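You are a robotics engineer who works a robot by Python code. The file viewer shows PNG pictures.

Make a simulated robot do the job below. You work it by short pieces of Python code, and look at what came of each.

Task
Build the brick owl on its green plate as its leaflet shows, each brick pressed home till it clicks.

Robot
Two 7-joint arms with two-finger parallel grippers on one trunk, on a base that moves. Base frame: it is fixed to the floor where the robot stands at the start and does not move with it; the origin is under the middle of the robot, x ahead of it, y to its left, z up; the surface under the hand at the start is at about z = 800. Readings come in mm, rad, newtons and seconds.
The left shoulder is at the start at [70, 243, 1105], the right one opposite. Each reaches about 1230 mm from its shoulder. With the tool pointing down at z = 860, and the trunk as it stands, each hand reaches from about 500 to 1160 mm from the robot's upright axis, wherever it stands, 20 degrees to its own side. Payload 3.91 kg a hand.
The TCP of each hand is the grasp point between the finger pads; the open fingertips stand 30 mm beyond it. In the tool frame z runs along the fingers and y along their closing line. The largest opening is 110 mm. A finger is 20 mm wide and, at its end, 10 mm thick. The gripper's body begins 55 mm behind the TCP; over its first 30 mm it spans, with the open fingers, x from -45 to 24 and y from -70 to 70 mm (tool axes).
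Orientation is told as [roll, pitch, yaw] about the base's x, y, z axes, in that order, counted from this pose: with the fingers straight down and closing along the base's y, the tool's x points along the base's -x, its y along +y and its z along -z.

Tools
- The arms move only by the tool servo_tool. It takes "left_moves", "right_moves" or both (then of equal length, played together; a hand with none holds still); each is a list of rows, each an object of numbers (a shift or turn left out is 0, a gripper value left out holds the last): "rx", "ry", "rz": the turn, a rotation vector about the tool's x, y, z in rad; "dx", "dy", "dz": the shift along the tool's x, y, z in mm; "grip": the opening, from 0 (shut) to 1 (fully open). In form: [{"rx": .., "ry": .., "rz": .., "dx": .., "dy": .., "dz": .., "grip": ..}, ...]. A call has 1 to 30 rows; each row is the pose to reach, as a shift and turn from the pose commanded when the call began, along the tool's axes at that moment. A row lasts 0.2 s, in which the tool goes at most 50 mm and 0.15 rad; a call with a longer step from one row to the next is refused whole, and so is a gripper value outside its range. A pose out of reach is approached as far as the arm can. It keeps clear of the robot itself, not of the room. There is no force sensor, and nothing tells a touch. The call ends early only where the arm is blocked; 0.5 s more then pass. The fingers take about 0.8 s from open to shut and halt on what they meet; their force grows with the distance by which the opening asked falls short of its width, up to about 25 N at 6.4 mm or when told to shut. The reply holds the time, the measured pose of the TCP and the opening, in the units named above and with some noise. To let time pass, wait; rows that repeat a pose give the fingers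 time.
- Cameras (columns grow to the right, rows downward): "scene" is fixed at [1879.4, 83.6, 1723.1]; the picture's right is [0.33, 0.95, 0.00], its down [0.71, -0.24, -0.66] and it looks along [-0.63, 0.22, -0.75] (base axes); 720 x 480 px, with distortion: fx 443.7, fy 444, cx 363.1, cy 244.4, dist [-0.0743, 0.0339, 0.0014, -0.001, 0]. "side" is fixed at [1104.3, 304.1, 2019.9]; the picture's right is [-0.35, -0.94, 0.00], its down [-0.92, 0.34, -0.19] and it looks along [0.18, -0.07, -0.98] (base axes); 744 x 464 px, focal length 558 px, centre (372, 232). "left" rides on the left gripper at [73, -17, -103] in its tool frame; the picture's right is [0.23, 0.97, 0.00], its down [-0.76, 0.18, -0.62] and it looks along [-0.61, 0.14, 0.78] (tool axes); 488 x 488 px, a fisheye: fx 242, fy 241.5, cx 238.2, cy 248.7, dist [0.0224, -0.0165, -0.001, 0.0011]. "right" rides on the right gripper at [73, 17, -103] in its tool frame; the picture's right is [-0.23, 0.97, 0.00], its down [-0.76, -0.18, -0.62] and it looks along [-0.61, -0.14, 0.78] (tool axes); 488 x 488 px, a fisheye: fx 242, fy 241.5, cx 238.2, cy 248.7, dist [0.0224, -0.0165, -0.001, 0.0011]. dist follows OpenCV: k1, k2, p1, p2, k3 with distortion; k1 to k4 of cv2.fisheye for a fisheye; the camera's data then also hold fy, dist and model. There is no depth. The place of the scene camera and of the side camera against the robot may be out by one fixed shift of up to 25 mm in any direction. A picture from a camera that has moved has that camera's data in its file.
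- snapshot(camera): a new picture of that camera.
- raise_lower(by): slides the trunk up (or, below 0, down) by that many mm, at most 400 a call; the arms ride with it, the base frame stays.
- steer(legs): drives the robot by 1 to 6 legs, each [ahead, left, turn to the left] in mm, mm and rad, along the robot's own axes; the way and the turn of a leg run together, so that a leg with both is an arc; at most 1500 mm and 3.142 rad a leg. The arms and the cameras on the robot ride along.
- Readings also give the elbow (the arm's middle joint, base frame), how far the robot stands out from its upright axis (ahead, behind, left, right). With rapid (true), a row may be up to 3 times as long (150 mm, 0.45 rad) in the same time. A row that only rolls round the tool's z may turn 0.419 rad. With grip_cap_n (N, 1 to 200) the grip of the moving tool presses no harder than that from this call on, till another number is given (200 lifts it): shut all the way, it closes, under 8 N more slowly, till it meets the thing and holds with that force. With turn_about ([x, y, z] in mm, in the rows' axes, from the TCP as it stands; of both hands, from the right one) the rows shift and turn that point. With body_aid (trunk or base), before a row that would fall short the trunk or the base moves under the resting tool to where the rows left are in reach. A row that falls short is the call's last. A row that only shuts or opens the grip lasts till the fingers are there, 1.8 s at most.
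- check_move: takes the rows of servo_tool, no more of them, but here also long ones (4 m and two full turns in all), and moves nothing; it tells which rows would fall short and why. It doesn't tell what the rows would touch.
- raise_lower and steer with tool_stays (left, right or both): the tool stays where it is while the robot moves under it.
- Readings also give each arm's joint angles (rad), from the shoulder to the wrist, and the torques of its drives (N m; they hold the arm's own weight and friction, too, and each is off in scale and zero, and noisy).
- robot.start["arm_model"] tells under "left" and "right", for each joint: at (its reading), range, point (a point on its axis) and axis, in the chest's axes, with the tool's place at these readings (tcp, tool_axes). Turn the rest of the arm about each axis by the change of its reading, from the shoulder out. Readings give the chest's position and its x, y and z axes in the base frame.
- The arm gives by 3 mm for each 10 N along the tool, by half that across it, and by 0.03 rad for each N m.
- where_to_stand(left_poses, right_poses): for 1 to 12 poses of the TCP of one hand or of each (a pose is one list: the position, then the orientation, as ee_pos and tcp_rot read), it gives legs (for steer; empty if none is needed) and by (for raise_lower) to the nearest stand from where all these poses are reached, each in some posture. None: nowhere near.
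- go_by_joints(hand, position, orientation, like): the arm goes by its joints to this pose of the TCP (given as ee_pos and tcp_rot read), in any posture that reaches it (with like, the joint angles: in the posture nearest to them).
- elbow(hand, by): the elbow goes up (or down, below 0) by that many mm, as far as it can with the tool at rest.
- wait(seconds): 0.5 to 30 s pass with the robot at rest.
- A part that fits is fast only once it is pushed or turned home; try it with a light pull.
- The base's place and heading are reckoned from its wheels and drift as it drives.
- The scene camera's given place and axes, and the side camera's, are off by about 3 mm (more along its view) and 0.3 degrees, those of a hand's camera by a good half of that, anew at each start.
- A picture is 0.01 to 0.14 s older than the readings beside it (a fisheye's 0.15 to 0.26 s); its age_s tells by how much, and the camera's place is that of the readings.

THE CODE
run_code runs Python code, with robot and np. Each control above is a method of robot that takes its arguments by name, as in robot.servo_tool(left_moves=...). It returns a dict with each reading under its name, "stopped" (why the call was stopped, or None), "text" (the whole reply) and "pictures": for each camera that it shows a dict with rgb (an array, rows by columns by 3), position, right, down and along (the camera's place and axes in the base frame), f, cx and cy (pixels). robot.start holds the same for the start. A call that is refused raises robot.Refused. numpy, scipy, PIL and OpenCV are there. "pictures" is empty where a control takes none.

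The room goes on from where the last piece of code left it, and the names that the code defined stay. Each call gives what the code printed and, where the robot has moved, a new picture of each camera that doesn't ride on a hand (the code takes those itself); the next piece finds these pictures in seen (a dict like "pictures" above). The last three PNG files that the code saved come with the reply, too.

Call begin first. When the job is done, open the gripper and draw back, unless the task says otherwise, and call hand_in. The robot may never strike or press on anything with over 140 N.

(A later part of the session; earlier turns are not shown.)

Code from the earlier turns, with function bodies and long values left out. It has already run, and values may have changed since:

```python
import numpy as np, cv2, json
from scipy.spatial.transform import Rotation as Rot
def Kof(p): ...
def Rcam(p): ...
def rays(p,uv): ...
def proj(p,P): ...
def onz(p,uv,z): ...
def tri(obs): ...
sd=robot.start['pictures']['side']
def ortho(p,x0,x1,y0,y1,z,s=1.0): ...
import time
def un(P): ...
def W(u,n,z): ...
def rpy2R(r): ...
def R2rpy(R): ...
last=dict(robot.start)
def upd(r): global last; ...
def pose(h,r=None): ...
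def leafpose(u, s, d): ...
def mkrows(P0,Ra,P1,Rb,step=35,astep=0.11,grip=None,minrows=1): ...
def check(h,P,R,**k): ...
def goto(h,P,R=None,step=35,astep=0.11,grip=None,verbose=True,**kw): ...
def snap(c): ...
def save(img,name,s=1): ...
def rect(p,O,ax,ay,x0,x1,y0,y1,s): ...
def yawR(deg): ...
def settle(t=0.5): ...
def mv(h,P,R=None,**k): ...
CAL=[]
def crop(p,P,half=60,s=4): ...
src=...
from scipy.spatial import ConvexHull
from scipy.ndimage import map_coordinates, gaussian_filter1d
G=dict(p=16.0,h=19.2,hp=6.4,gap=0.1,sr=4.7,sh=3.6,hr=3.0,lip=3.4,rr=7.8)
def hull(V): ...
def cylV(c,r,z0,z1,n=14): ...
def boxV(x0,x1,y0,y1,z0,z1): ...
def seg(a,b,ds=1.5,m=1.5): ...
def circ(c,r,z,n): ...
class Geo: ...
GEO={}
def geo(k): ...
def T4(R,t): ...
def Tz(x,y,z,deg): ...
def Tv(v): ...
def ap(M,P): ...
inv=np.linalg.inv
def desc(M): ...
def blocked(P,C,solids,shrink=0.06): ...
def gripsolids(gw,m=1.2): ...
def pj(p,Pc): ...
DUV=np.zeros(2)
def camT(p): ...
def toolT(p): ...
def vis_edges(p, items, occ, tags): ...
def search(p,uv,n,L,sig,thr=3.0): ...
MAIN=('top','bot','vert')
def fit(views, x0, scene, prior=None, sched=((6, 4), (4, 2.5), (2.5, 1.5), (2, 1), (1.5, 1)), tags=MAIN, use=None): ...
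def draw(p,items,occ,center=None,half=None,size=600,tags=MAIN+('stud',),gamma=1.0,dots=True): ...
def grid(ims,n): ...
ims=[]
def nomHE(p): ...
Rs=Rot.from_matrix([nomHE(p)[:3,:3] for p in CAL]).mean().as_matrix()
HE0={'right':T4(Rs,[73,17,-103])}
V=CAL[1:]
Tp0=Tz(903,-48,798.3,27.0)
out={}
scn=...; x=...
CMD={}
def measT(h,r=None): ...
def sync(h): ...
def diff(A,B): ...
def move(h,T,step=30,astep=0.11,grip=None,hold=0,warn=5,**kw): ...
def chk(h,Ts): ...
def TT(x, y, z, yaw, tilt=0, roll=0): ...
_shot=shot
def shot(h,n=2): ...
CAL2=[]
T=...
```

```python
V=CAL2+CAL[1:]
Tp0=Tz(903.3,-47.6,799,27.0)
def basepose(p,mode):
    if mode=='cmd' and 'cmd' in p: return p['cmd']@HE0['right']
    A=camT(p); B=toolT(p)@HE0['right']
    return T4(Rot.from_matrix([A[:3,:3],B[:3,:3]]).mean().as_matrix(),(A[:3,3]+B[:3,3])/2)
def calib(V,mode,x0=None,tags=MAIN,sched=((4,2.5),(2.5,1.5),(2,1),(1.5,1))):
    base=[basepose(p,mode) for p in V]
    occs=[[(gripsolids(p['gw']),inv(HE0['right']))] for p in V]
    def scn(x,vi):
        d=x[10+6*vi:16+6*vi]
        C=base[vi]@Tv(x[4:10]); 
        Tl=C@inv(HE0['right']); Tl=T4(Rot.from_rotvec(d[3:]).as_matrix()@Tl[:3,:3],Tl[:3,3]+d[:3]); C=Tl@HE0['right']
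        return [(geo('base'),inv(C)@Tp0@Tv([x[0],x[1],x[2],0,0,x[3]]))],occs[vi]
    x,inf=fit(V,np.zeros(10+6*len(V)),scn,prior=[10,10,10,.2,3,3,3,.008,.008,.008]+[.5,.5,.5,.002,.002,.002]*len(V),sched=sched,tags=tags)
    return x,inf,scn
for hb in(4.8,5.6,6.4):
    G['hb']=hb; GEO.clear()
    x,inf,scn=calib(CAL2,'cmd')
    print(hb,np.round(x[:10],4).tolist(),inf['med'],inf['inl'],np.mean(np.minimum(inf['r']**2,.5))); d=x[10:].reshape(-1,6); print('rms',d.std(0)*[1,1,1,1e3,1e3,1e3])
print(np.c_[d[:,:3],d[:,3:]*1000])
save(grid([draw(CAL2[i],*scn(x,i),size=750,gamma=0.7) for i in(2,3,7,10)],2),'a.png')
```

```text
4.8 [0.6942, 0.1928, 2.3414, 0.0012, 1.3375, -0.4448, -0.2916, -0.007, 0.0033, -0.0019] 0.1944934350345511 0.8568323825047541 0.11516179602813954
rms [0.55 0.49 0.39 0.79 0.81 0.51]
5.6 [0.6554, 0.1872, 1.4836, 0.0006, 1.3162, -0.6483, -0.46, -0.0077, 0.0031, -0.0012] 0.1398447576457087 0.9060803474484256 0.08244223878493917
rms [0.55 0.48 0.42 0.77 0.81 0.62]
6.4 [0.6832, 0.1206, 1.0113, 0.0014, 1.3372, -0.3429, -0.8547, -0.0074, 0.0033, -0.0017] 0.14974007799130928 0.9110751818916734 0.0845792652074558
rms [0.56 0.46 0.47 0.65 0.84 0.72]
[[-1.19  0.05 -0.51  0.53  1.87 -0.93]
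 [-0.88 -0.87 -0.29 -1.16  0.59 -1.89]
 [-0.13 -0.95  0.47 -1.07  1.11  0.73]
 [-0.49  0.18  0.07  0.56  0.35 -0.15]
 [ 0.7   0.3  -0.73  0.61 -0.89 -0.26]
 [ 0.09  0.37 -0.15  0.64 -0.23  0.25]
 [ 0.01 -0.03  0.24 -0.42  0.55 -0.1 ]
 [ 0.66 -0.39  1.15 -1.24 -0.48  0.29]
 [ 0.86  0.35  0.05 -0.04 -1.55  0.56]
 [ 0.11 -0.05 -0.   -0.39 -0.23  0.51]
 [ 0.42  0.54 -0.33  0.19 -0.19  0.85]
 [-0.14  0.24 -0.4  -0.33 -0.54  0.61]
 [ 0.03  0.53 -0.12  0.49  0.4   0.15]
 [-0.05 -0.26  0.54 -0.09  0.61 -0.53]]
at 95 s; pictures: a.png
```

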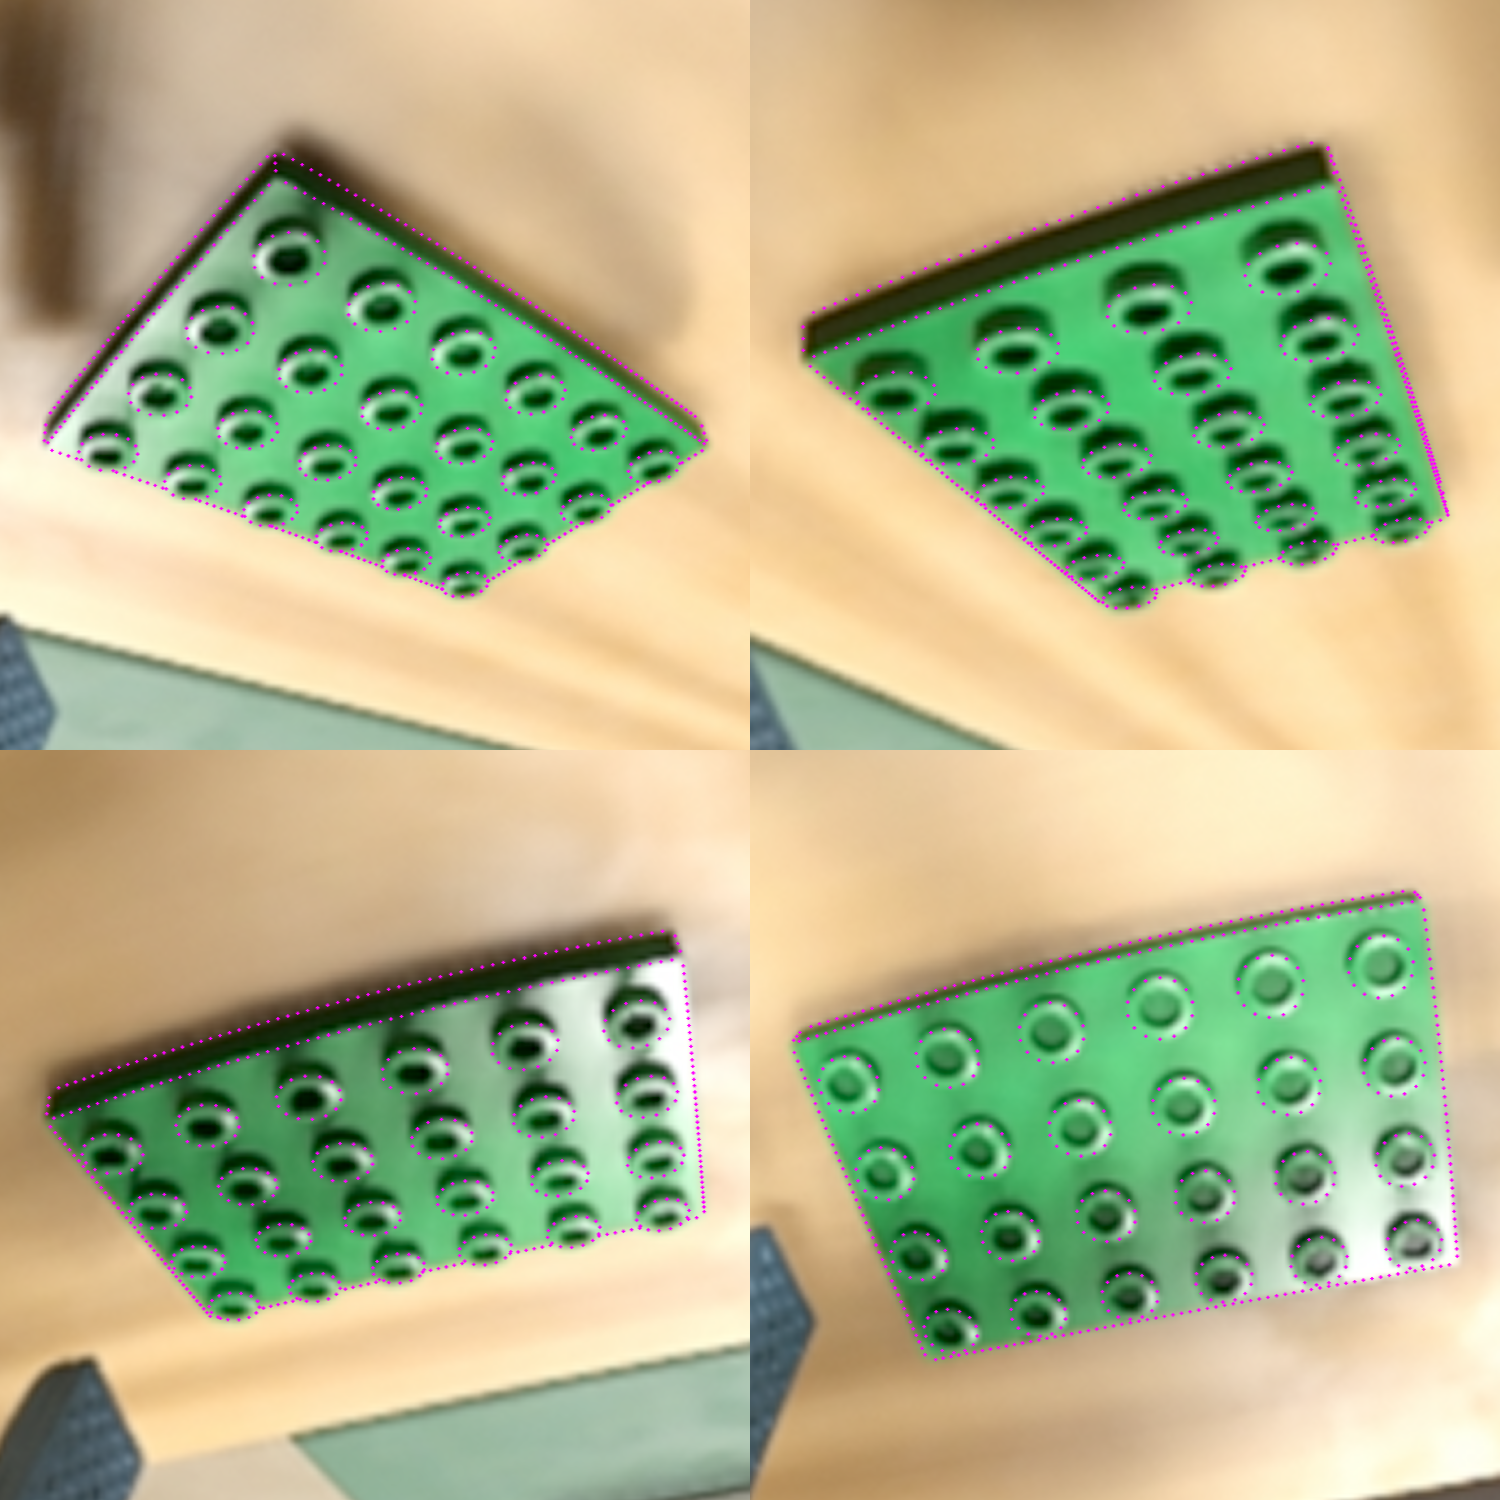

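```python
src2=r'''
GAM=2.2
def search(p,uv,n,L,sig,thr=2.5):
    if len(uv)==0: return np.zeros(0),np.zeros(0)
    s=np.arange(-L-2.5,L+2.51,0.25); t=np.c_[n[:,1],-n[:,0]]
    if p.get('_g')!=GAM:
        p['_lin']=((np.clip(p['rgb'].astype(np.float32),0,255)/255)**GAM).astype(np.float32); p['_g']=GAM
    prof=0
    for o in(-0.8,0,0.8):
        Q=(uv[:,None,:]+s[None,:,None]*n[:,None,:]+o*t[:,None,:]).astype(np.float32)
        prof=prof+cv2.remap(p['_lin'],Q[...,0],Q[...,1],cv2.INTER_CUBIC)/3
    gl=gaussian_filter1d(prof,2.0,axis=1,order=1)*4
    g=np.linalg.norm(gl,axis=2)
    lev=np.maximum(gaussian_filter1d(prof,4.0,axis=1).max(2),0.003)
    gs=g*255/GAM*lev**(1/GAM-1)
    pk=np.zeros(g.shape,bool); pk[:,1:-1]=(g[:,1:-1]>g[:,:-2])&(g[:,1:-1]>=g[:,2:]); pk&=(np.abs(s)<=L)[None,:]
    sc_=np.where(pk,gs*np.exp(-s**2/(2*sig**2))[None,:],0); j=np.clip(sc_.argmax(1),1,len(s)-2); i=np.arange(len(uv))
    a,b,c=g[i,j-1],g[i,j],g[i,j+1]; d=s[j]+0.25*np.clip(0.5*(a-c)/np.minimum(a-2*b+c,-1e-9),-1,1)
    w=np.where((sc_.max(1)>0)&(gs[i,j]>thr),np.minimum(gs[i,j]/15,1),0)
    return d,w
'''
exec(src2)
for GAM in(1.0,1.6,2.2):
  for hb in(5.6,6.4):
    G['hb']=hb; GEO.clear()
    x,inf,scn=calib(CAL2,'cmd',sched=((4,2.5),(2,1),(1.5,1)))
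    print(GAM,hb,np.round(x[:10],4).tolist(),'%.3f %.3f %.4f'%(inf['med'],inf['inl'],np.mean(np.minimum(inf['r']**2,.5)))); d=x[10:].reshape(-1,6); print('   rms',d.std(0)*[1,1,1,1e3,1e3,1e3])
```

```text
1.0 5.6 [0.5734, 0.2811, 1.2047, 0.0002, 1.1863, -0.876, -0.2687, -0.0078, 0.0031, -0.001] 0.145 0.878 0.0955
   rms [0.59 0.44 0.42 0.74 0.84 0.66]
1.0 6.4 [0.6841, 0.1268, 1.0126, 0.0016, 1.2963, -0.3314, -0.8548, -0.0073, 0.0035, -0.0018] 0.149 0.911 0.0851
   rms [0.55 0.46 0.47 0.65 0.84 0.71]
1.6 5.6 [0.51, 0.2544, 1.4175, 0.0027, 0.6278, -1.3438, 0.152, -0.0096, 0.0061, -0.002] 0.173 0.865 0.1082
   rms [0.58 0.42 0.44 0.7  0.97 0.51]
1.6 6.4 [0.6238, 0.1167, 1.1368, 0.0017, 0.9505, -0.8272, -0.388, -0.009, 0.0049, -0.0013] 0.126 0.904 0.0812
   rms [0.56 0.45 0.47 0.78 1.01 0.71]
2.2 5.6 [0.4682, 0.219, 1.7843, 0.004, 0.2307, -1.4414, 0.4377, -0.0103, 0.008, -0.0021] 0.207 0.834 0.1278
   rms [0.58 0.4  0.51 0.76 1.09 0.47]
2.2 6.4 [0.5819, 0.0802, 1.2855, 0.0019, 0.7324, -1.2303, 0.0345, -0.0105, 0.0058, -0.0009] 0.140 0.898 0.0890
   rms [0.56 0.45 0.52 0.85 1.13 0.56]
at 95 s; pictures: none, as the robot has not moved
```

```python
GAM=1.4; G['hb']=6.4; G['sh']=4.0; GEO.clear()
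x,inf,scn=calib(CAL2+CAL[1:],'cmd',sched=((4,2.5),(2,1),(1.5,1)))
print(np.round(x[:10],4).tolist(),inf['med'],inf['inl'])
HE={'right':HE0['right']@Tv(x[4:10])}; PLATE=Tp0@Tv([x[0],x[1],x[2],0,0,x[3]]); print(desc(HE['right']),desc(PLATE))
move('right',TT(800,-150,1100,-30))
sync('left')
T=TT(650,520,1080,150,10)
print(chk('left',[TT(750,500,1080,130,20),T]))
move('left',TT(750,500,1080,130,20)); move('left',T)
p=shot('left'); pb=p; save(p['rgb'],'a.png',2)
im=ortho(p,-800,1200,-600,1400,0,.5); save(im,'b.png')
print(last['text'])
```

```text
[0.3432, 0.2107, 0.9489, 0.0032, 0.6594, -0.8246, -0.6786, -0.0079, 0.0059, -0.0018] 0.1338162114937915 0.9001668942497345
[73.89 17.88 -103.02] rpy[-39.01 0.17 102.83] [903.51 -47.26 799.95] rpy[0.00 0.00 27.18]
left hand would fall short: row 14, 15, 16 (row 14: joint 3, 7 at its end (1 is at the shoulder); short by 4.0 mm and 0.017 rad; another posture of the arm reaches the last pose; with body_aid the robot looks for a place from which the rows are in reach)
WARN left off cmd by [25.6 -2.8 -2.4] [ 0.03  0.04 -0.11] q [2.594, 1.044, -2.557, 1.819, 1.957, -1.651, 3.019]
time: 102.8
left_ee_pos: [675.8, 517.1, 1077.7]
left_tcp_rot: [-0.007, -0.224, 2.51]
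left_grip_width: 110.1
left_joint angles: [2.592, 1.044, -2.555, 1.819, 1.957, -1.653, 3.019]
left_joint torques: [31.82, -29.0, 12.79, -11.65, 0.25, -0.44, -0.05]
left_elbow: [246.5, 698.0, 1320.7]
right_ee_pos: [799.4, -149.4, 1099.1]
right_tcp_rot: [-0.007, 0.006, -0.526]
right_grip_width: 110.1
right_joint angles: [1.751, 0.667, -1.431, 1.669, -1.405, 1.805, -1.583]
right_joint torques: [38.73, -1.08, 14.24, 2.06, 0.24, -0.18, -0.1]
right_elbow: [511.8, -547.5, 1177.1]
trunk travel left (down, up): [-535.0, 405.0]
robot x, y, heading: [0.0, -3.7, 0.0]
stands out: [862.0, 270.0, 800.0, 633.0]
chest position: [10.3, 1.1, 1089.8]
chest axes: [[1.0, 0.0, -0.0092], [0.0, 1.0, -0.0019], [0.0092, 0.0019, 1.0]]
at 103 s; pictures: scene, side, a.png, b.png
```

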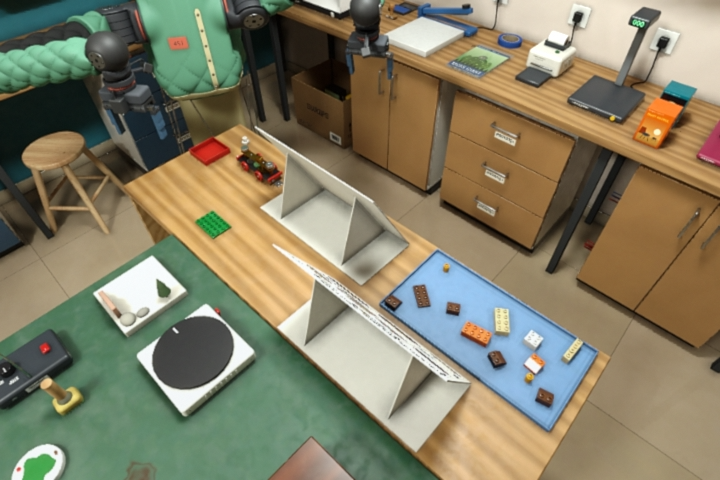

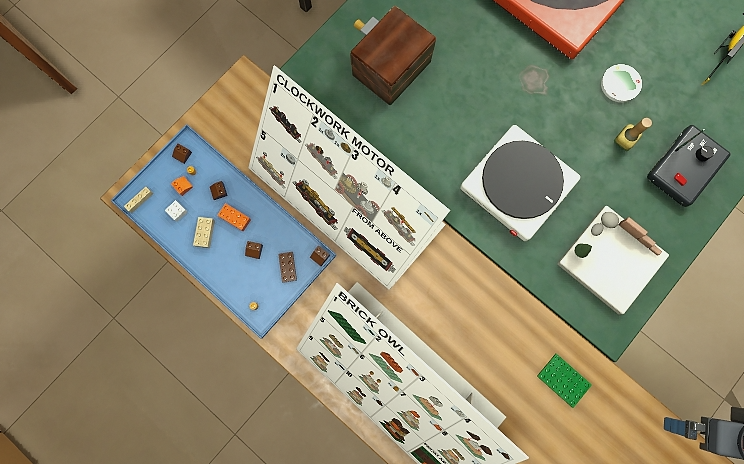

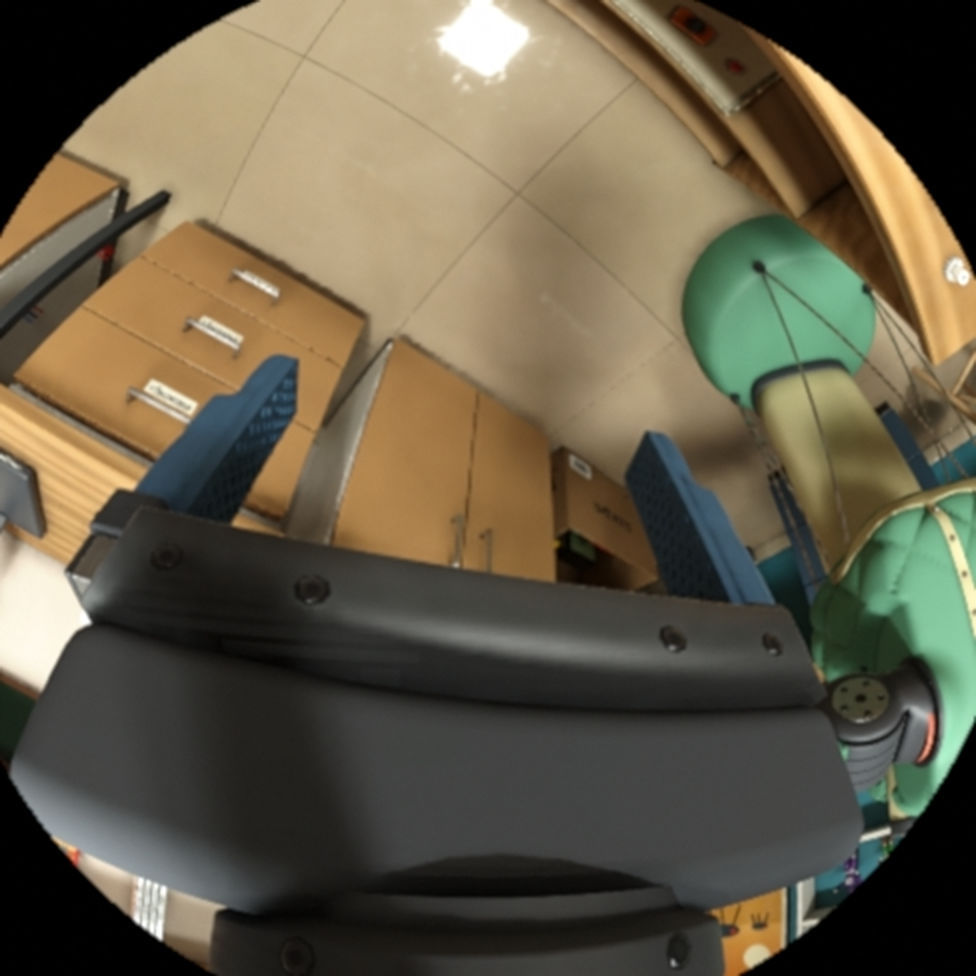

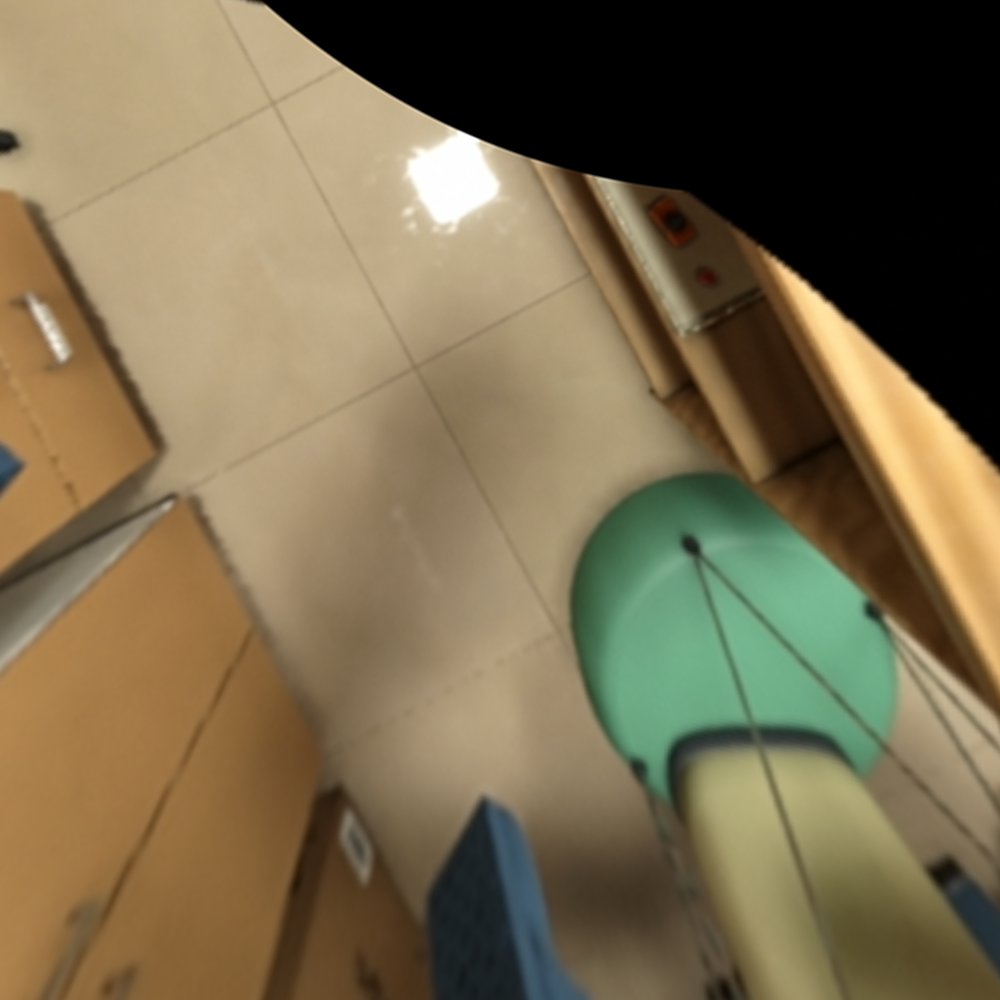

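```python
def gbj(h,T,like=None):
    kw={} if like is None else dict(like=[float(a) for a in like])
    r=upd(robot.go_by_joints(hand=h,position=[float(a) for a in T[:3,3]],orientation=[float(a) for a in R2rpy(T[:3,:3])],**kw)); CMD[h]=T.copy(); return r
sync('left')
gbj('left',TT(640,480,1070,0),like=robot.start['left_joint angles'])
print(last['left_joint angles'],last['left_elbow'])
r=upd(robot.raise_lower(by=200)); print(r['text'])
def basexy():
    x,y,h=last['robot x, y, heading']; return np.array([x,y,0.]),h
def drive_to(u,n,head=None):
    B,h=basexy(); d=W(u,n,0)-B; c,s=np.cos(h),np.sin(h)
    legs=[]; a,l=c*d[0]+s*d[1],-s*d[0]+c*d[1]
    if np.hypot(a,l)>3:
        k=int(np.ceil(np.hypot(a,l)/1400)); legs+=[[float(a/k),float(l/k),0.]]*k
    if head is not None and abs(np.radians(head)-h)>0.004: legs.append([0.,0.,float(np.radians(head)-h)])
    r=upd(robot.steer(legs=legs)); B,h=basexy(); print('base',un(B)[0][:2],'%.2f'%np.degrees(h))
    if r['stopped']: raise RuntimeError(r['text'])
    return r
r=drive_to(60,310,-61.4); print(r['text'])
```

```text
[1.66, 1.312, -1.321, 1.984, 1.728, -1.859, 0.7] [242.9, 757.6, 1115.2]
time: 110.4
left_ee_pos: [641.2, 480.1, 1268.5]
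left_tcp_rot: [-0.006, 0.0, 0.002]
left_grip_width: 110.1
left_joint angles: [1.662, 1.312, -1.318, 1.984, 1.731, -1.864, 0.702]
left_joint torques: [29.53, -1.15, 13.29, -6.33, 0.4, -0.29, 0.02]
left_elbow: [238.7, 758.0, 1310.7]
right_ee_pos: [801.0, -149.0, 1300.8]
right_tcp_rot: [-0.007, 0.006, -0.526]
right_grip_width: 110.1
right_joint angles: [1.756, 0.667, -1.433, 1.669, -1.401, 1.805, -1.585]
right_joint torques: [37.13, -0.94, 13.95, 0.76, 0.3, -0.3, -0.22]
right_elbow: [510.8, -546.4, 1375.6]
trunk travel left (down, up): [-735.0, 205.0]
robot x, y, heading: [0.0, -3.7, 0.0]
stands out: [863.0, 270.0, 846.0, 633.0]
chest position: [11.2, 3.3, 1287.4]
chest axes: [[1.0, 0.0, -0.0093], [0.0, 1.0, -0.0023], [0.0093, 0.0023, 1.0]]
base [ 64.64 307.82] -60.91
time: 115.7
left_ee_pos: [634.9, -22.9, 1268.7]
left_tcp_rot: [-0.007, -0.002, -1.066]
left_grip_width: 110.1
left_joint angles: [1.662, 1.314, -1.318, 1.986, 1.731, -1.864, 0.7]
left_joint torques: [29.38, -2.58, 13.14, -5.97, 0.44, -0.26, -0.01]
left_elbow: [680.0, 460.5, 1314.1]
right_ee_pos: [161.5, -467.9, 1299.5]
right_tcp_rot: [-0.002, 0.001, -1.592]
right_grip_width: 110.1
right_joint angles: [1.756, 0.668, -1.431, 1.672, -1.401, 1.801, -1.583]
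right_joint torques: [36.03, -1.34, 13.52, 0.23, 0.04, -0.44, -0.26]
right_elbow: [-330.6, -405.9, 1375.4]
trunk travel left (down, up): [-733.0, 207.0]
robot x, y, heading: [-90.6, 301.2, -1.063]
stands out: [861.0, 270.0, 847.0, 633.0]
chest position: [-87.7, 296.0, 1287.4]
chest axes: [[0.4835, -0.8753, -0.0089], [0.8753, 0.4835, -0.0027], [0.0067, -0.0065, 1.0]]
at 116 s; pictures: scene, side
```

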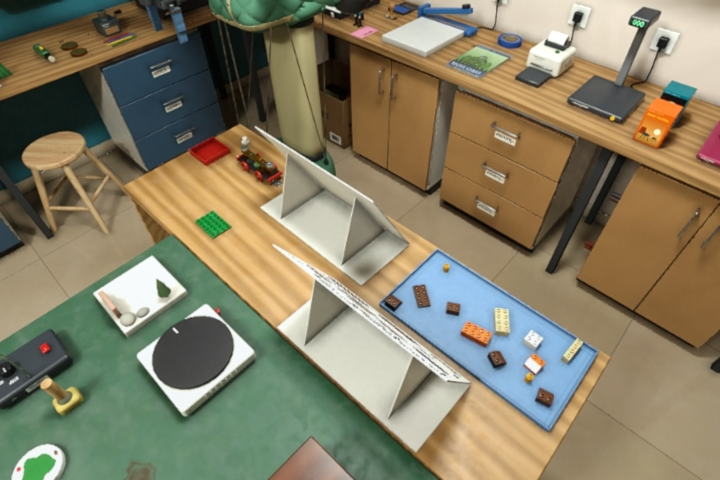

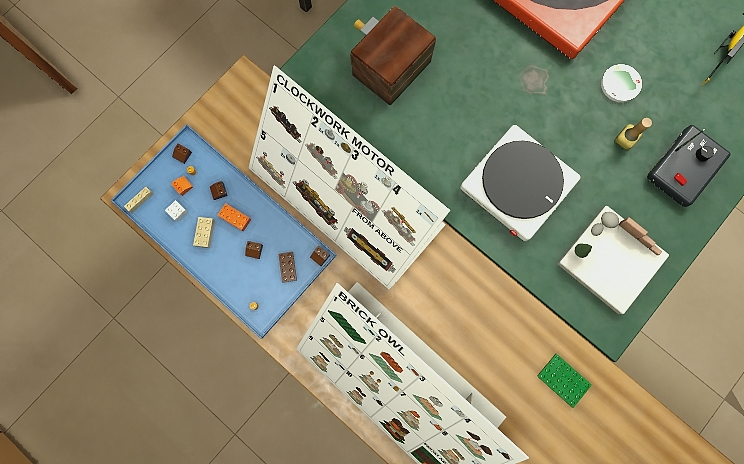

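```python
r=drive_to(850,310)
sync('right'); sync('left')
p=shot('right'); pl=shot('left')
save(np.hstack([p['rgb'],pl['rgb']]),'a.png',1.6)
save(np.hstack([ortho(p,400,1800,-400,900,800,.6),ortho(pl,400,1800,-400,900,800,.6)]),'b.png')
print(un(p['tP']),un(pl['tP']))
```

```text
base [837.33 321.85] -61.31
[[ 692.07 -479.38 1301.4 ]] [[1321.42 -314.64 1269.3 ]]
at 123 s; pictures: scene, side, a.png, b.png
```

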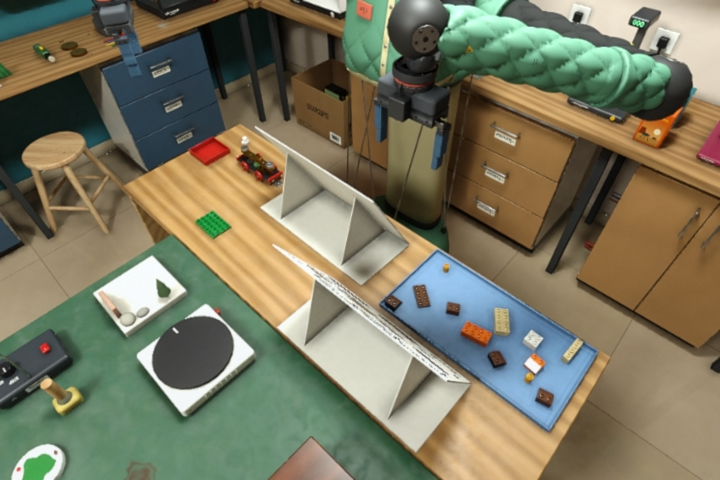

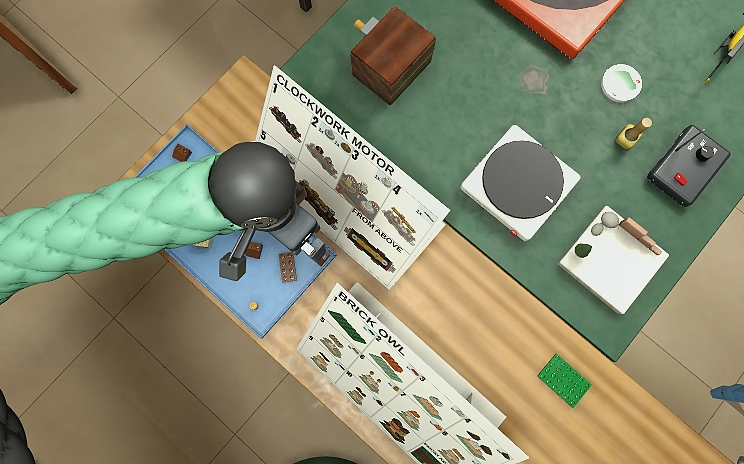

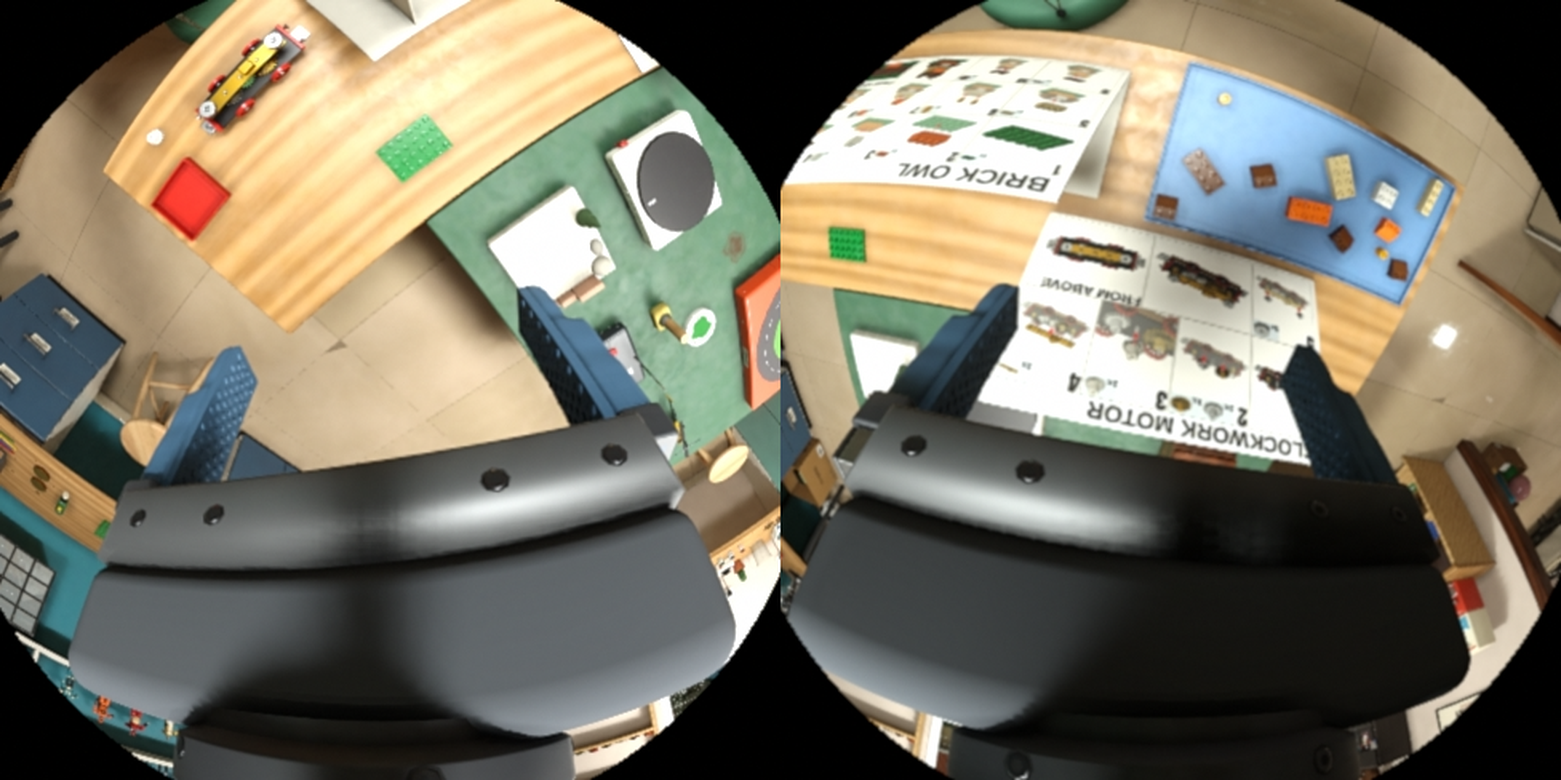

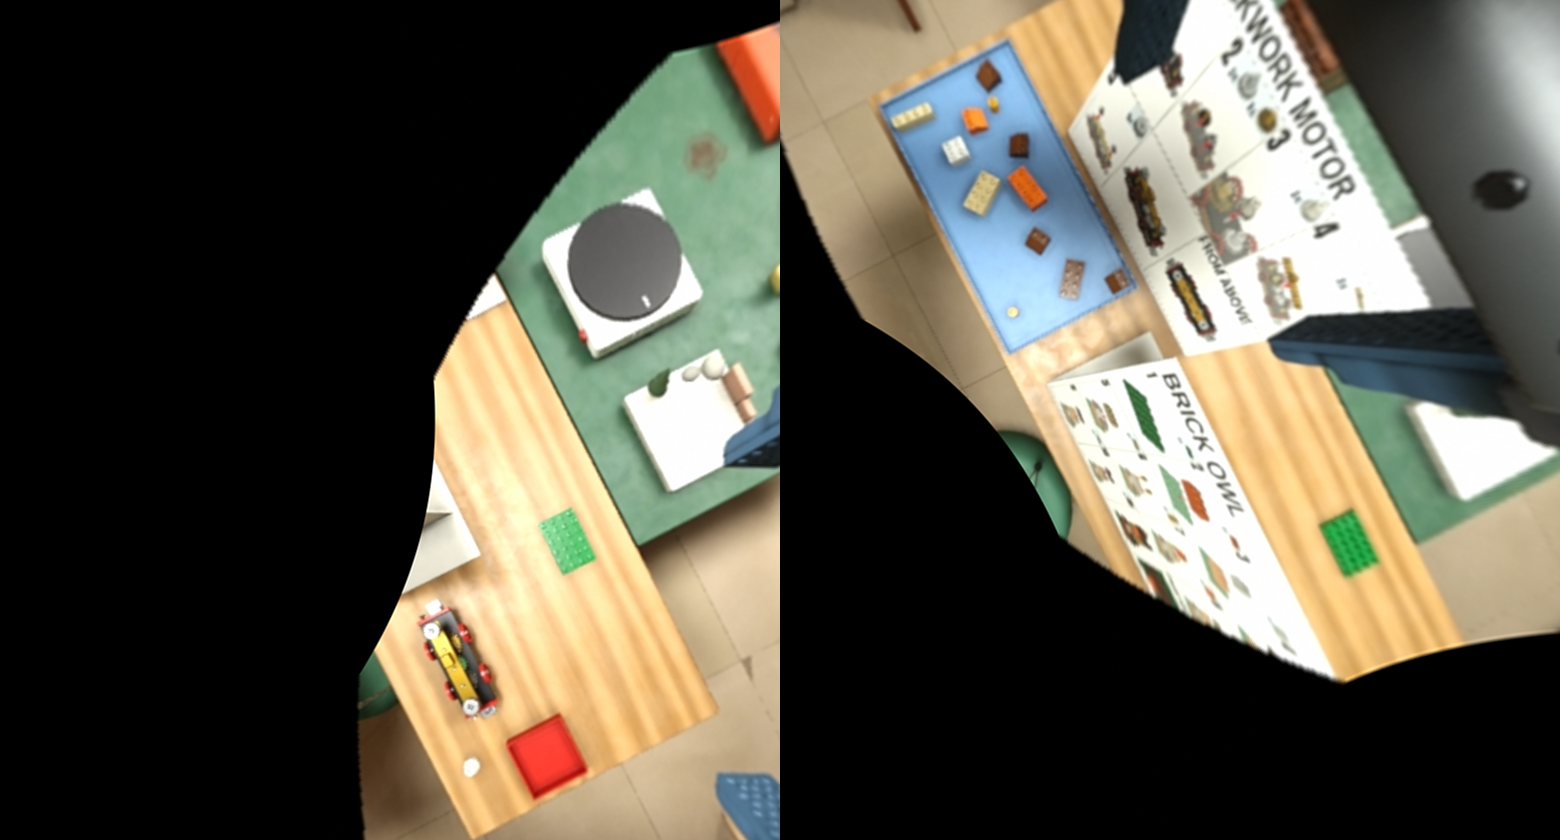

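```python
def Tun(u,n,z,yaw,tilt=0,roll=0):
    P=W(u,n,z); return TT(P[0],P[1],z,yaw,tilt,roll)
def smove(h,T,**k):
    t=chk(h,[T])
    if 'every row' not in t: raise RuntimeError(t)
    return move(h,T,**k)
LHOME=CMD['left'].copy()
smove('left',Tun(1400,-280,1280,35,35))
pl=shot('left'); save(pl['rgb'][::-1,::-1],'a.png',2)
print(un(onz(sd,[(77,93),(0,30)],0)))
print(last['left_joint angles'],un(last['left_elbow']))
```

```text
[[2600.17 -230.06   -0.  ]
 [3027.46 -214.83    0.  ]]
[2.452, 1.272, -2.26, 2.072, 1.398, -2.03, 2.283] [[1588.32  119.12 1414.9 ]]
at 127 s; pictures: scene, side, a.png
```

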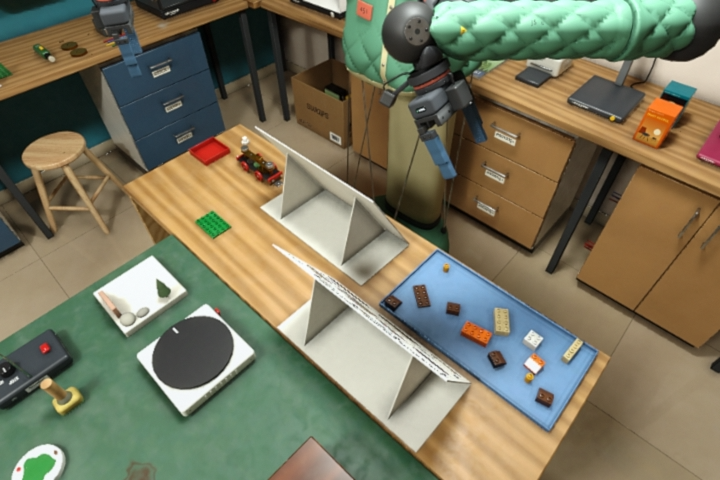

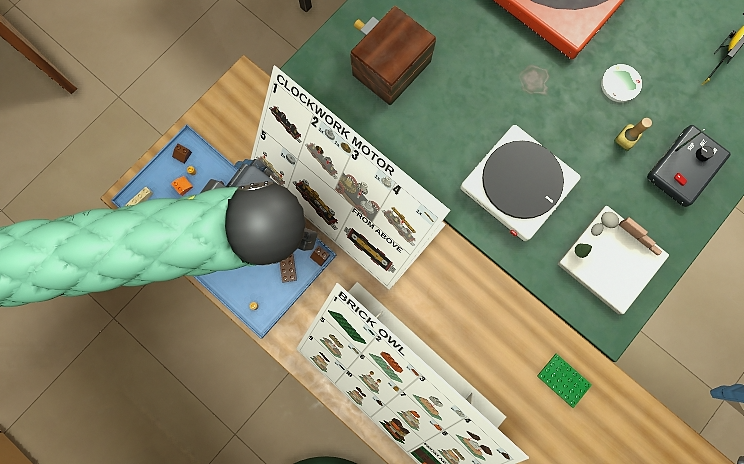

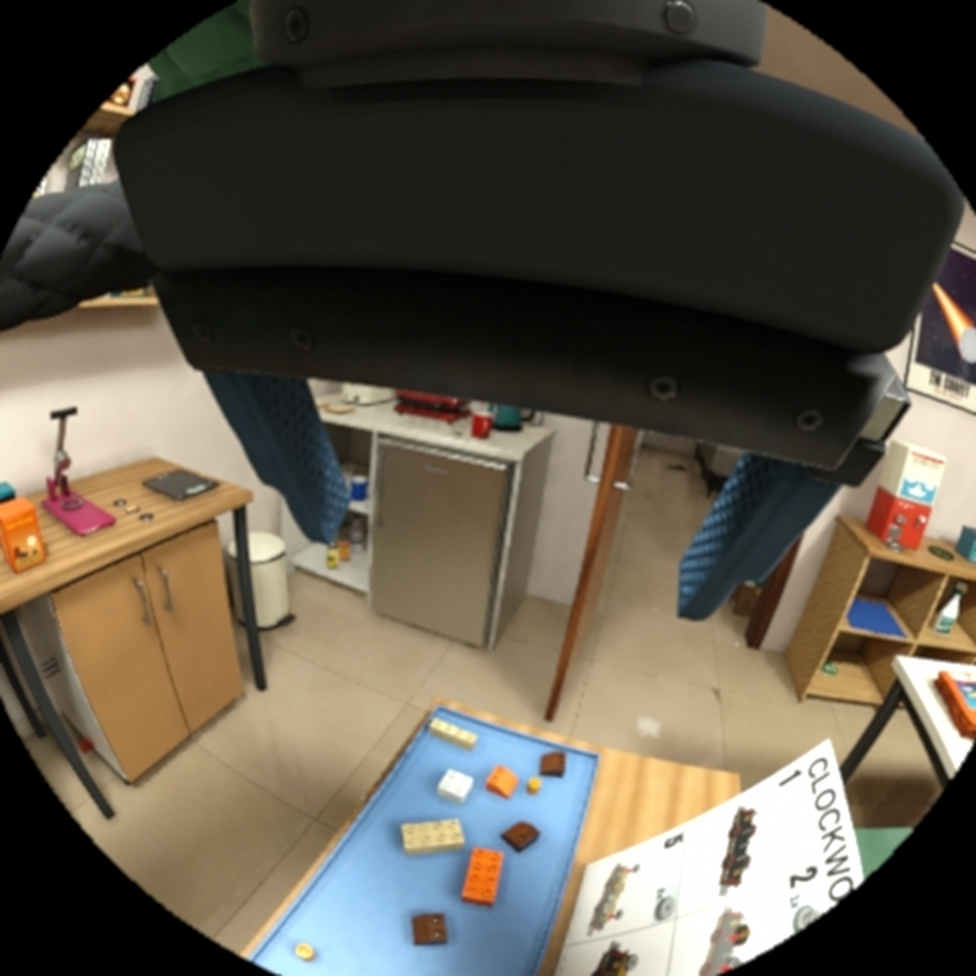

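```python
HE0['left']=T4(Rot.from_matrix([nomHE(q)[:3,:3] for q in [pl,pb]]).mean().as_matrix(),[73,-17,-103]); HE['left']=HE0['left'].copy()
def obst():
    pts=[]
    for (u0,u1,nb,nt) in[(815,1242,-150,-297),(1170,1597,-380,-528)]:
        for u in np.linspace(u0,u1,23):
            for f in np.linspace(0,1,16): pts.append(W(u,nb+(nt-nb)*f,805+258*f))
    return np.array(pts)
OB=obst()
def segd(P,a,b):
    d=b-a; t=np.clip((P-a)@d/(d@d),0,1); return np.linalg.norm(P-a-t[:,None]*d,axis=1).min()
def clear(h,T=None,el=None):
    T=measT(h) if T is None else T; el=np.array(last[h+'_elbow']) if el is None else el
    wr=ap(T,[0,0,-190]); cy=17 if h=='right' else -17
    return dict(fore=round(segd(OB,el,wr)-55),wrist=round(segd(OB,wr,ap(T,[0,0,-60]))-48),body=round(segd(OB,ap(T,[-10,-55,-70]),ap(T,[-10,55,-70]))-42),cam=round(segd(OB,ap(T,[85,cy,-110]),ap(T,[50,cy,-150]))-30),fing=round(segd(OB,ap(T,[0,-40,20]),ap(T,[0,40,20]))-15))
smove('left',Tun(1450,-220,1200,-61.4)); print(clear('left'))
smove('left',Tun(1450,-220,1000,-61.4)); print(clear('left'),un(last['left_elbow']))
TV=[]
for a in[(1400,-250,930,-61.4),(1400,-270,880,-91.4,20),(1540,-260,900,-61.4),(1680,-260,900,-61.4)]:
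    T=Tun(*a); print(clear('left',T)); smove('left',T); TV.append(shot('left'))
save(grid([q['rgb'][0:300,50:450] for q in TV],2),'a.png',2)
```

```text
{'fore': 341, 'wrist': 250, 'body': 225, 'cam': 323, 'fing': 205}
{'fore': 201, 'wrist': 170, 'body': 123, 'cam': 216, 'fing': 154} [[1622.78  253.75 1264.  ]]
{'fore': 119, 'wrist': 110, 'body': 61, 'cam': 139, 'fing': 108}
{'fore': 148, 'wrist': 122, 'body': 76, 'cam': 177, 'fing': 87}
{'fore': 191, 'wrist': 133, 'body': 136, 'cam': 240, 'fing': 127}
{'fore': 205, 'wrist': 151, 'body': 138, 'cam': 247, 'fing': 133}
at 143 s; pictures: scene, side, a.png
```

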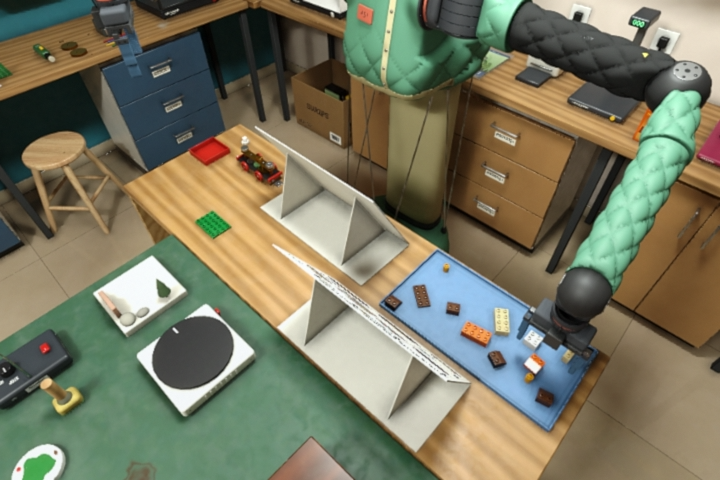

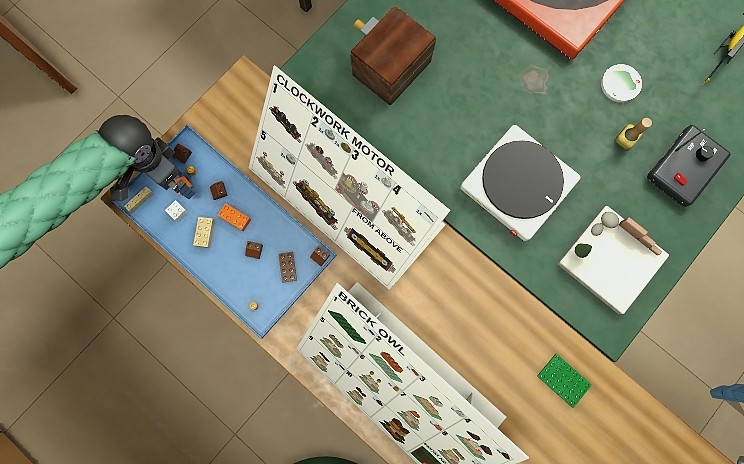

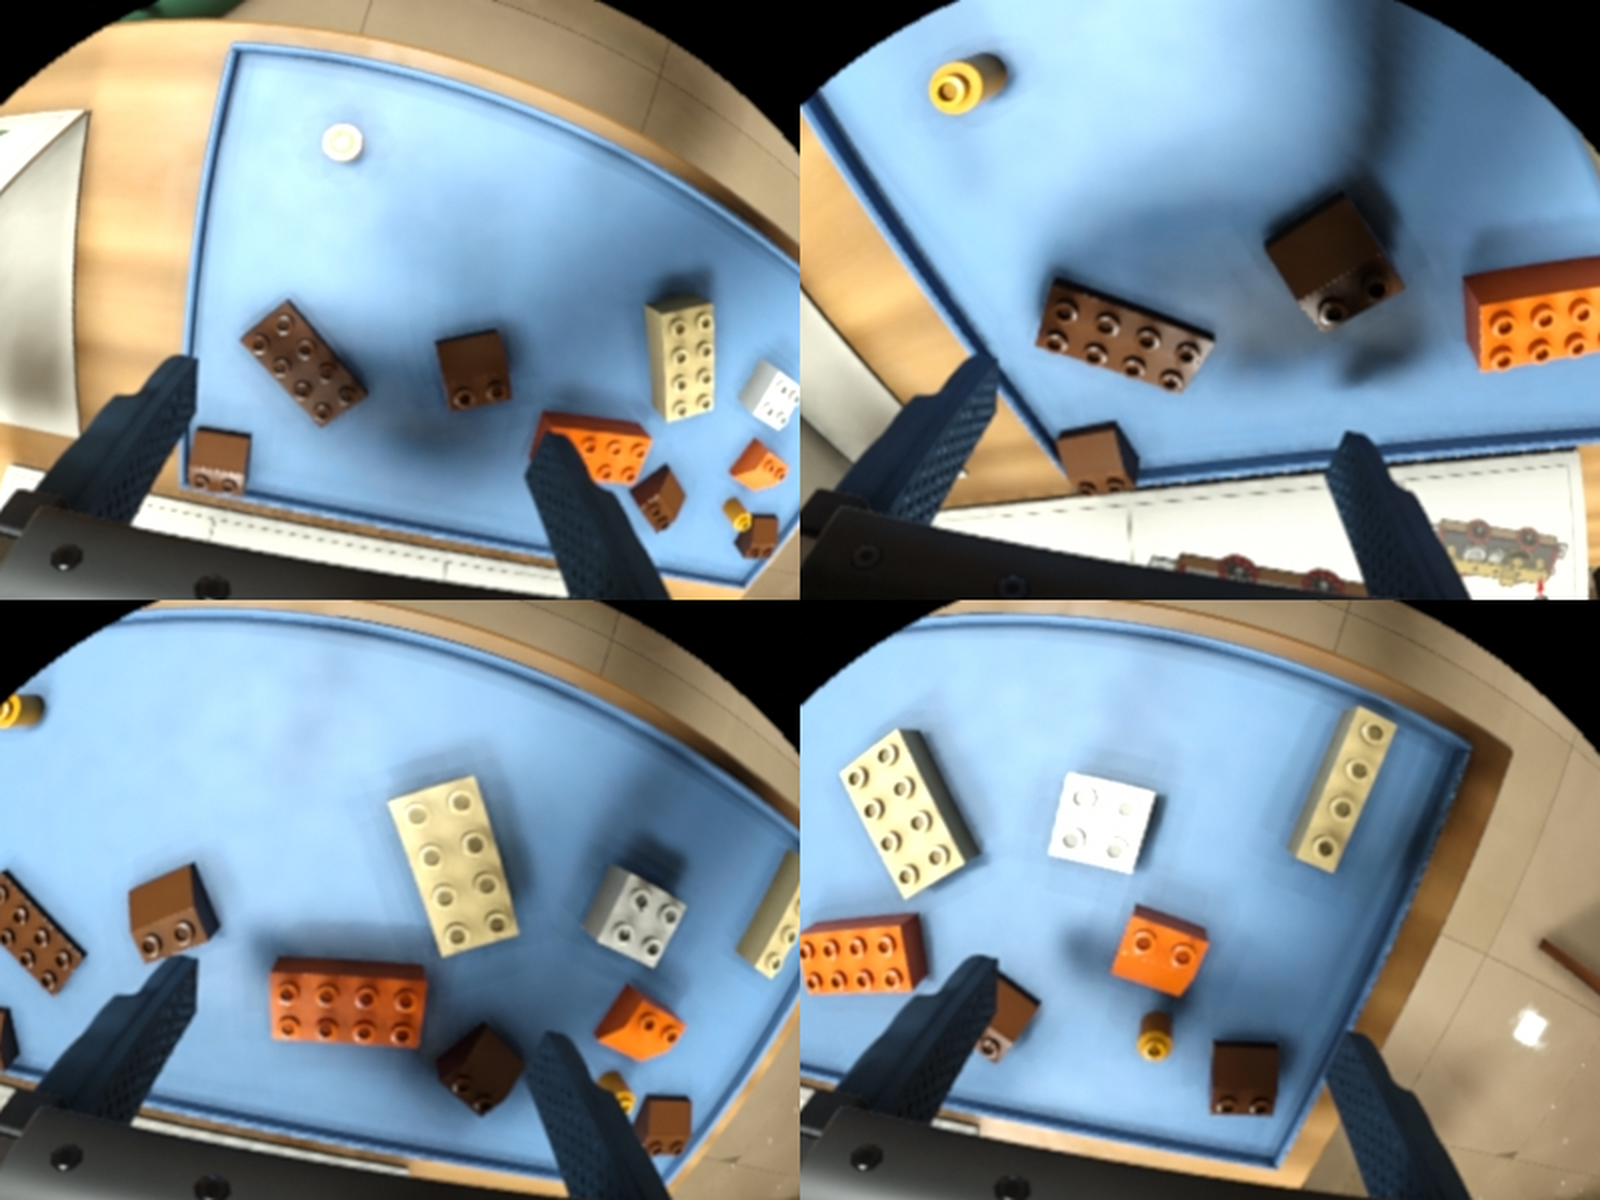

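```python
def sdp(pts,z): return onz(sd,[(100+x/5-.4,115+y/5-.4) for x,y in pts],z)
init={}
def ini(name,kind,studs,toward=None):
    h=geo(kind).h; S=sdp(studs,803+h+4); c=S.mean(0)
    if kind=='round': yaw=0
    elif kind=='slope':
        d=S[1]-S[0]; x=np.array([d[1],-d[0],0]); x/=np.linalg.norm(x)
        if x@(sdp([toward],815)[0]-c)>0: x=-x
        c=c-8*x; yaw=np.degrees(np.arctan2(x[1],x[0]))
    else: d=S[1]-S[0]; yaw=np.degrees(np.arctan2(d[1],d[0]))
    init[name]=(kind,Tz(c[0],c[1],803,yaw))
ini('slopeA','slope',[(395,165),(425,182)],(390,215)); ini('round2','round',[(453,273)])
ini('beak','slope',[(378,346),(400,372)],(435,335)); ini('slopeB','slope',[(595,355),(604,384)],(570,385))
ini('tan14','b14',[(228,381),(145,455)]); ini('white','b22',[(379,449),(400,474),(374,499),(352,474)])
ini('tan24','b24',[(505,528),(488,636),(541,532),(524,640)]); ini('orange','b24',[(632,465),(724,523),(705,553),(610,493)])
ini('slopeC','slope',[(752,657),(788,661)],(762,695)); ini('brown','p24',[(914,711),(927,818),(950,706),(961,813)])
ini('slopeD','slope',[(1095,680),(1123,703)],(1085,720)); ini('round1','round',[(768,956)])
def toolbest(p):
    h=p['hand']; A=camT(p)@inv(HE0[h]); B=toolT(p); L=[A,B]
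    if 'cmd' in p:
        dp,dr=diff(B,p['cmd'])
        if np.linalg.norm(dp)<3.5 and np.linalg.norm(dr)<0.02 and p.get('usecmd',False): L+=[p['cmd']]*2
    return T4(Rot.from_matrix([M[:3,:3] for M in L]).mean().as_matrix(),np.mean([M[:3,3] for M in L],0))
def camW(p): return toolbest(p)@HE[p['hand']]
def gocc(p): return [(gripsolids(p['gw']),inv(HE[p['hand']]))]
# shift between the side camera's frame and the hand cameras'
q=TV[2]; c=onz(q,[(50+456/2-.25,(867-600)/2-.25)],826)[0]; print(c-init['tan24'][1][:3,3])
sh=c-init['tan24'][1][:3,3]; sh[2]=0
names=list(init); BR={k:[init[k][0],T4(np.eye(3),sh)@init[k][1]] for k in names}
Cs=[inv(camW(q)) for q in TV]
def scn(x,vi):
    D=Tv(np.r_[x[4*12+3*vi:4*12+3*vi+3],0,0,0])
    return [(geo(BR[k][0]),Cs[vi]@D@BR[k][1]@Tv([x[4*i],x[4*i+1],x[4*i+2],0,0,x[4*i+3]])) for i,k in enumerate(names)],gocc(TV[vi])
x,inf=fit(TV,np.zeros(48+12),scn,prior=[4,4,2,.1]*12+[1]*12,sched=((6,4),(5,3),(4,2.5),(2.5,1.5),(2,1),(1.5,1)))
for i,k in enumerate(names):
    BR[k][1]=BR[k][1]@Tv([x[4*i],x[4*i+1],x[4*i+2],0,0,x[4*i+3]]); print(k,un(BR[k][1][:3,3]),desc(BR[k][1]))
x[:48]=0; print(x[48:],inf['med'],inf['inl'])
save(grid([draw(TV[i],*scn(x,i),center=(250,150),half=170,size=850,gamma=.7) for i in range(4)],2),'a.png')
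```

```text
[ 14.08 -10.18  23.  ]
slopeA [[1725.73 -314.26  803.49]] [1665.60 550.18 803.49] rpy[0.00 0.00 -50.36]
round2 [[1679.16 -300.51  803.17]] [1618.12 539.96 803.17] rpy[0.00 0.00 1.53]
beak [[1671.93 -261.84  803.8 ]] [1593.27 570.45 803.80] rpy[0.00 0.00 110.26]
slopeB [[1602.2  -304.26  803.63]] [1552.35 499.82 803.63] rpy[0.00 0.00 -92.80]
tan14 [[1717.44 -175.24  807.82]] [1591.77 668.27 807.82] rpy[0.00 0.00 113.46]
white [[1640.32 -210.69  803.61]] [1541.03 600.23 803.61] rpy[0.00 0.00 -155.34]
tan24 [[1559.55 -214.81  803.47]] [1472.08 557.95 803.47] rpy[0.00 0.00 151.73]
orange [[1531.74 -283.01  803.32]] [1480.32 484.75 803.32] rpy[0.00 0.00 -142.67]
slopeC [[1449.72 -256.15  803.45]] [1395.44 469.08 803.45] rpy[0.00 0.00 -33.31]
brown [[1368.31 -276.71  802.39]] [1333.81 412.06 802.39] rpy[0.00 0.00 167.84]
slopeD [[1329.02 -339.84  802.68]] [1329.53 337.82 802.68] rpy[0.00 0.00 -59.23]
round1 [[1365.97 -166.64  802.3 ]] [1279.06 507.57 802.30] rpy[0.00 0.00 0.30]
[ 0.66  0.51  1.04  1.    1.32  0.01 -0.09 -0.53  1.11  0.07 -0.85 -0.38] 0.22508165263852561 0.8240212846826301
at 143 s; pictures: a.png
```

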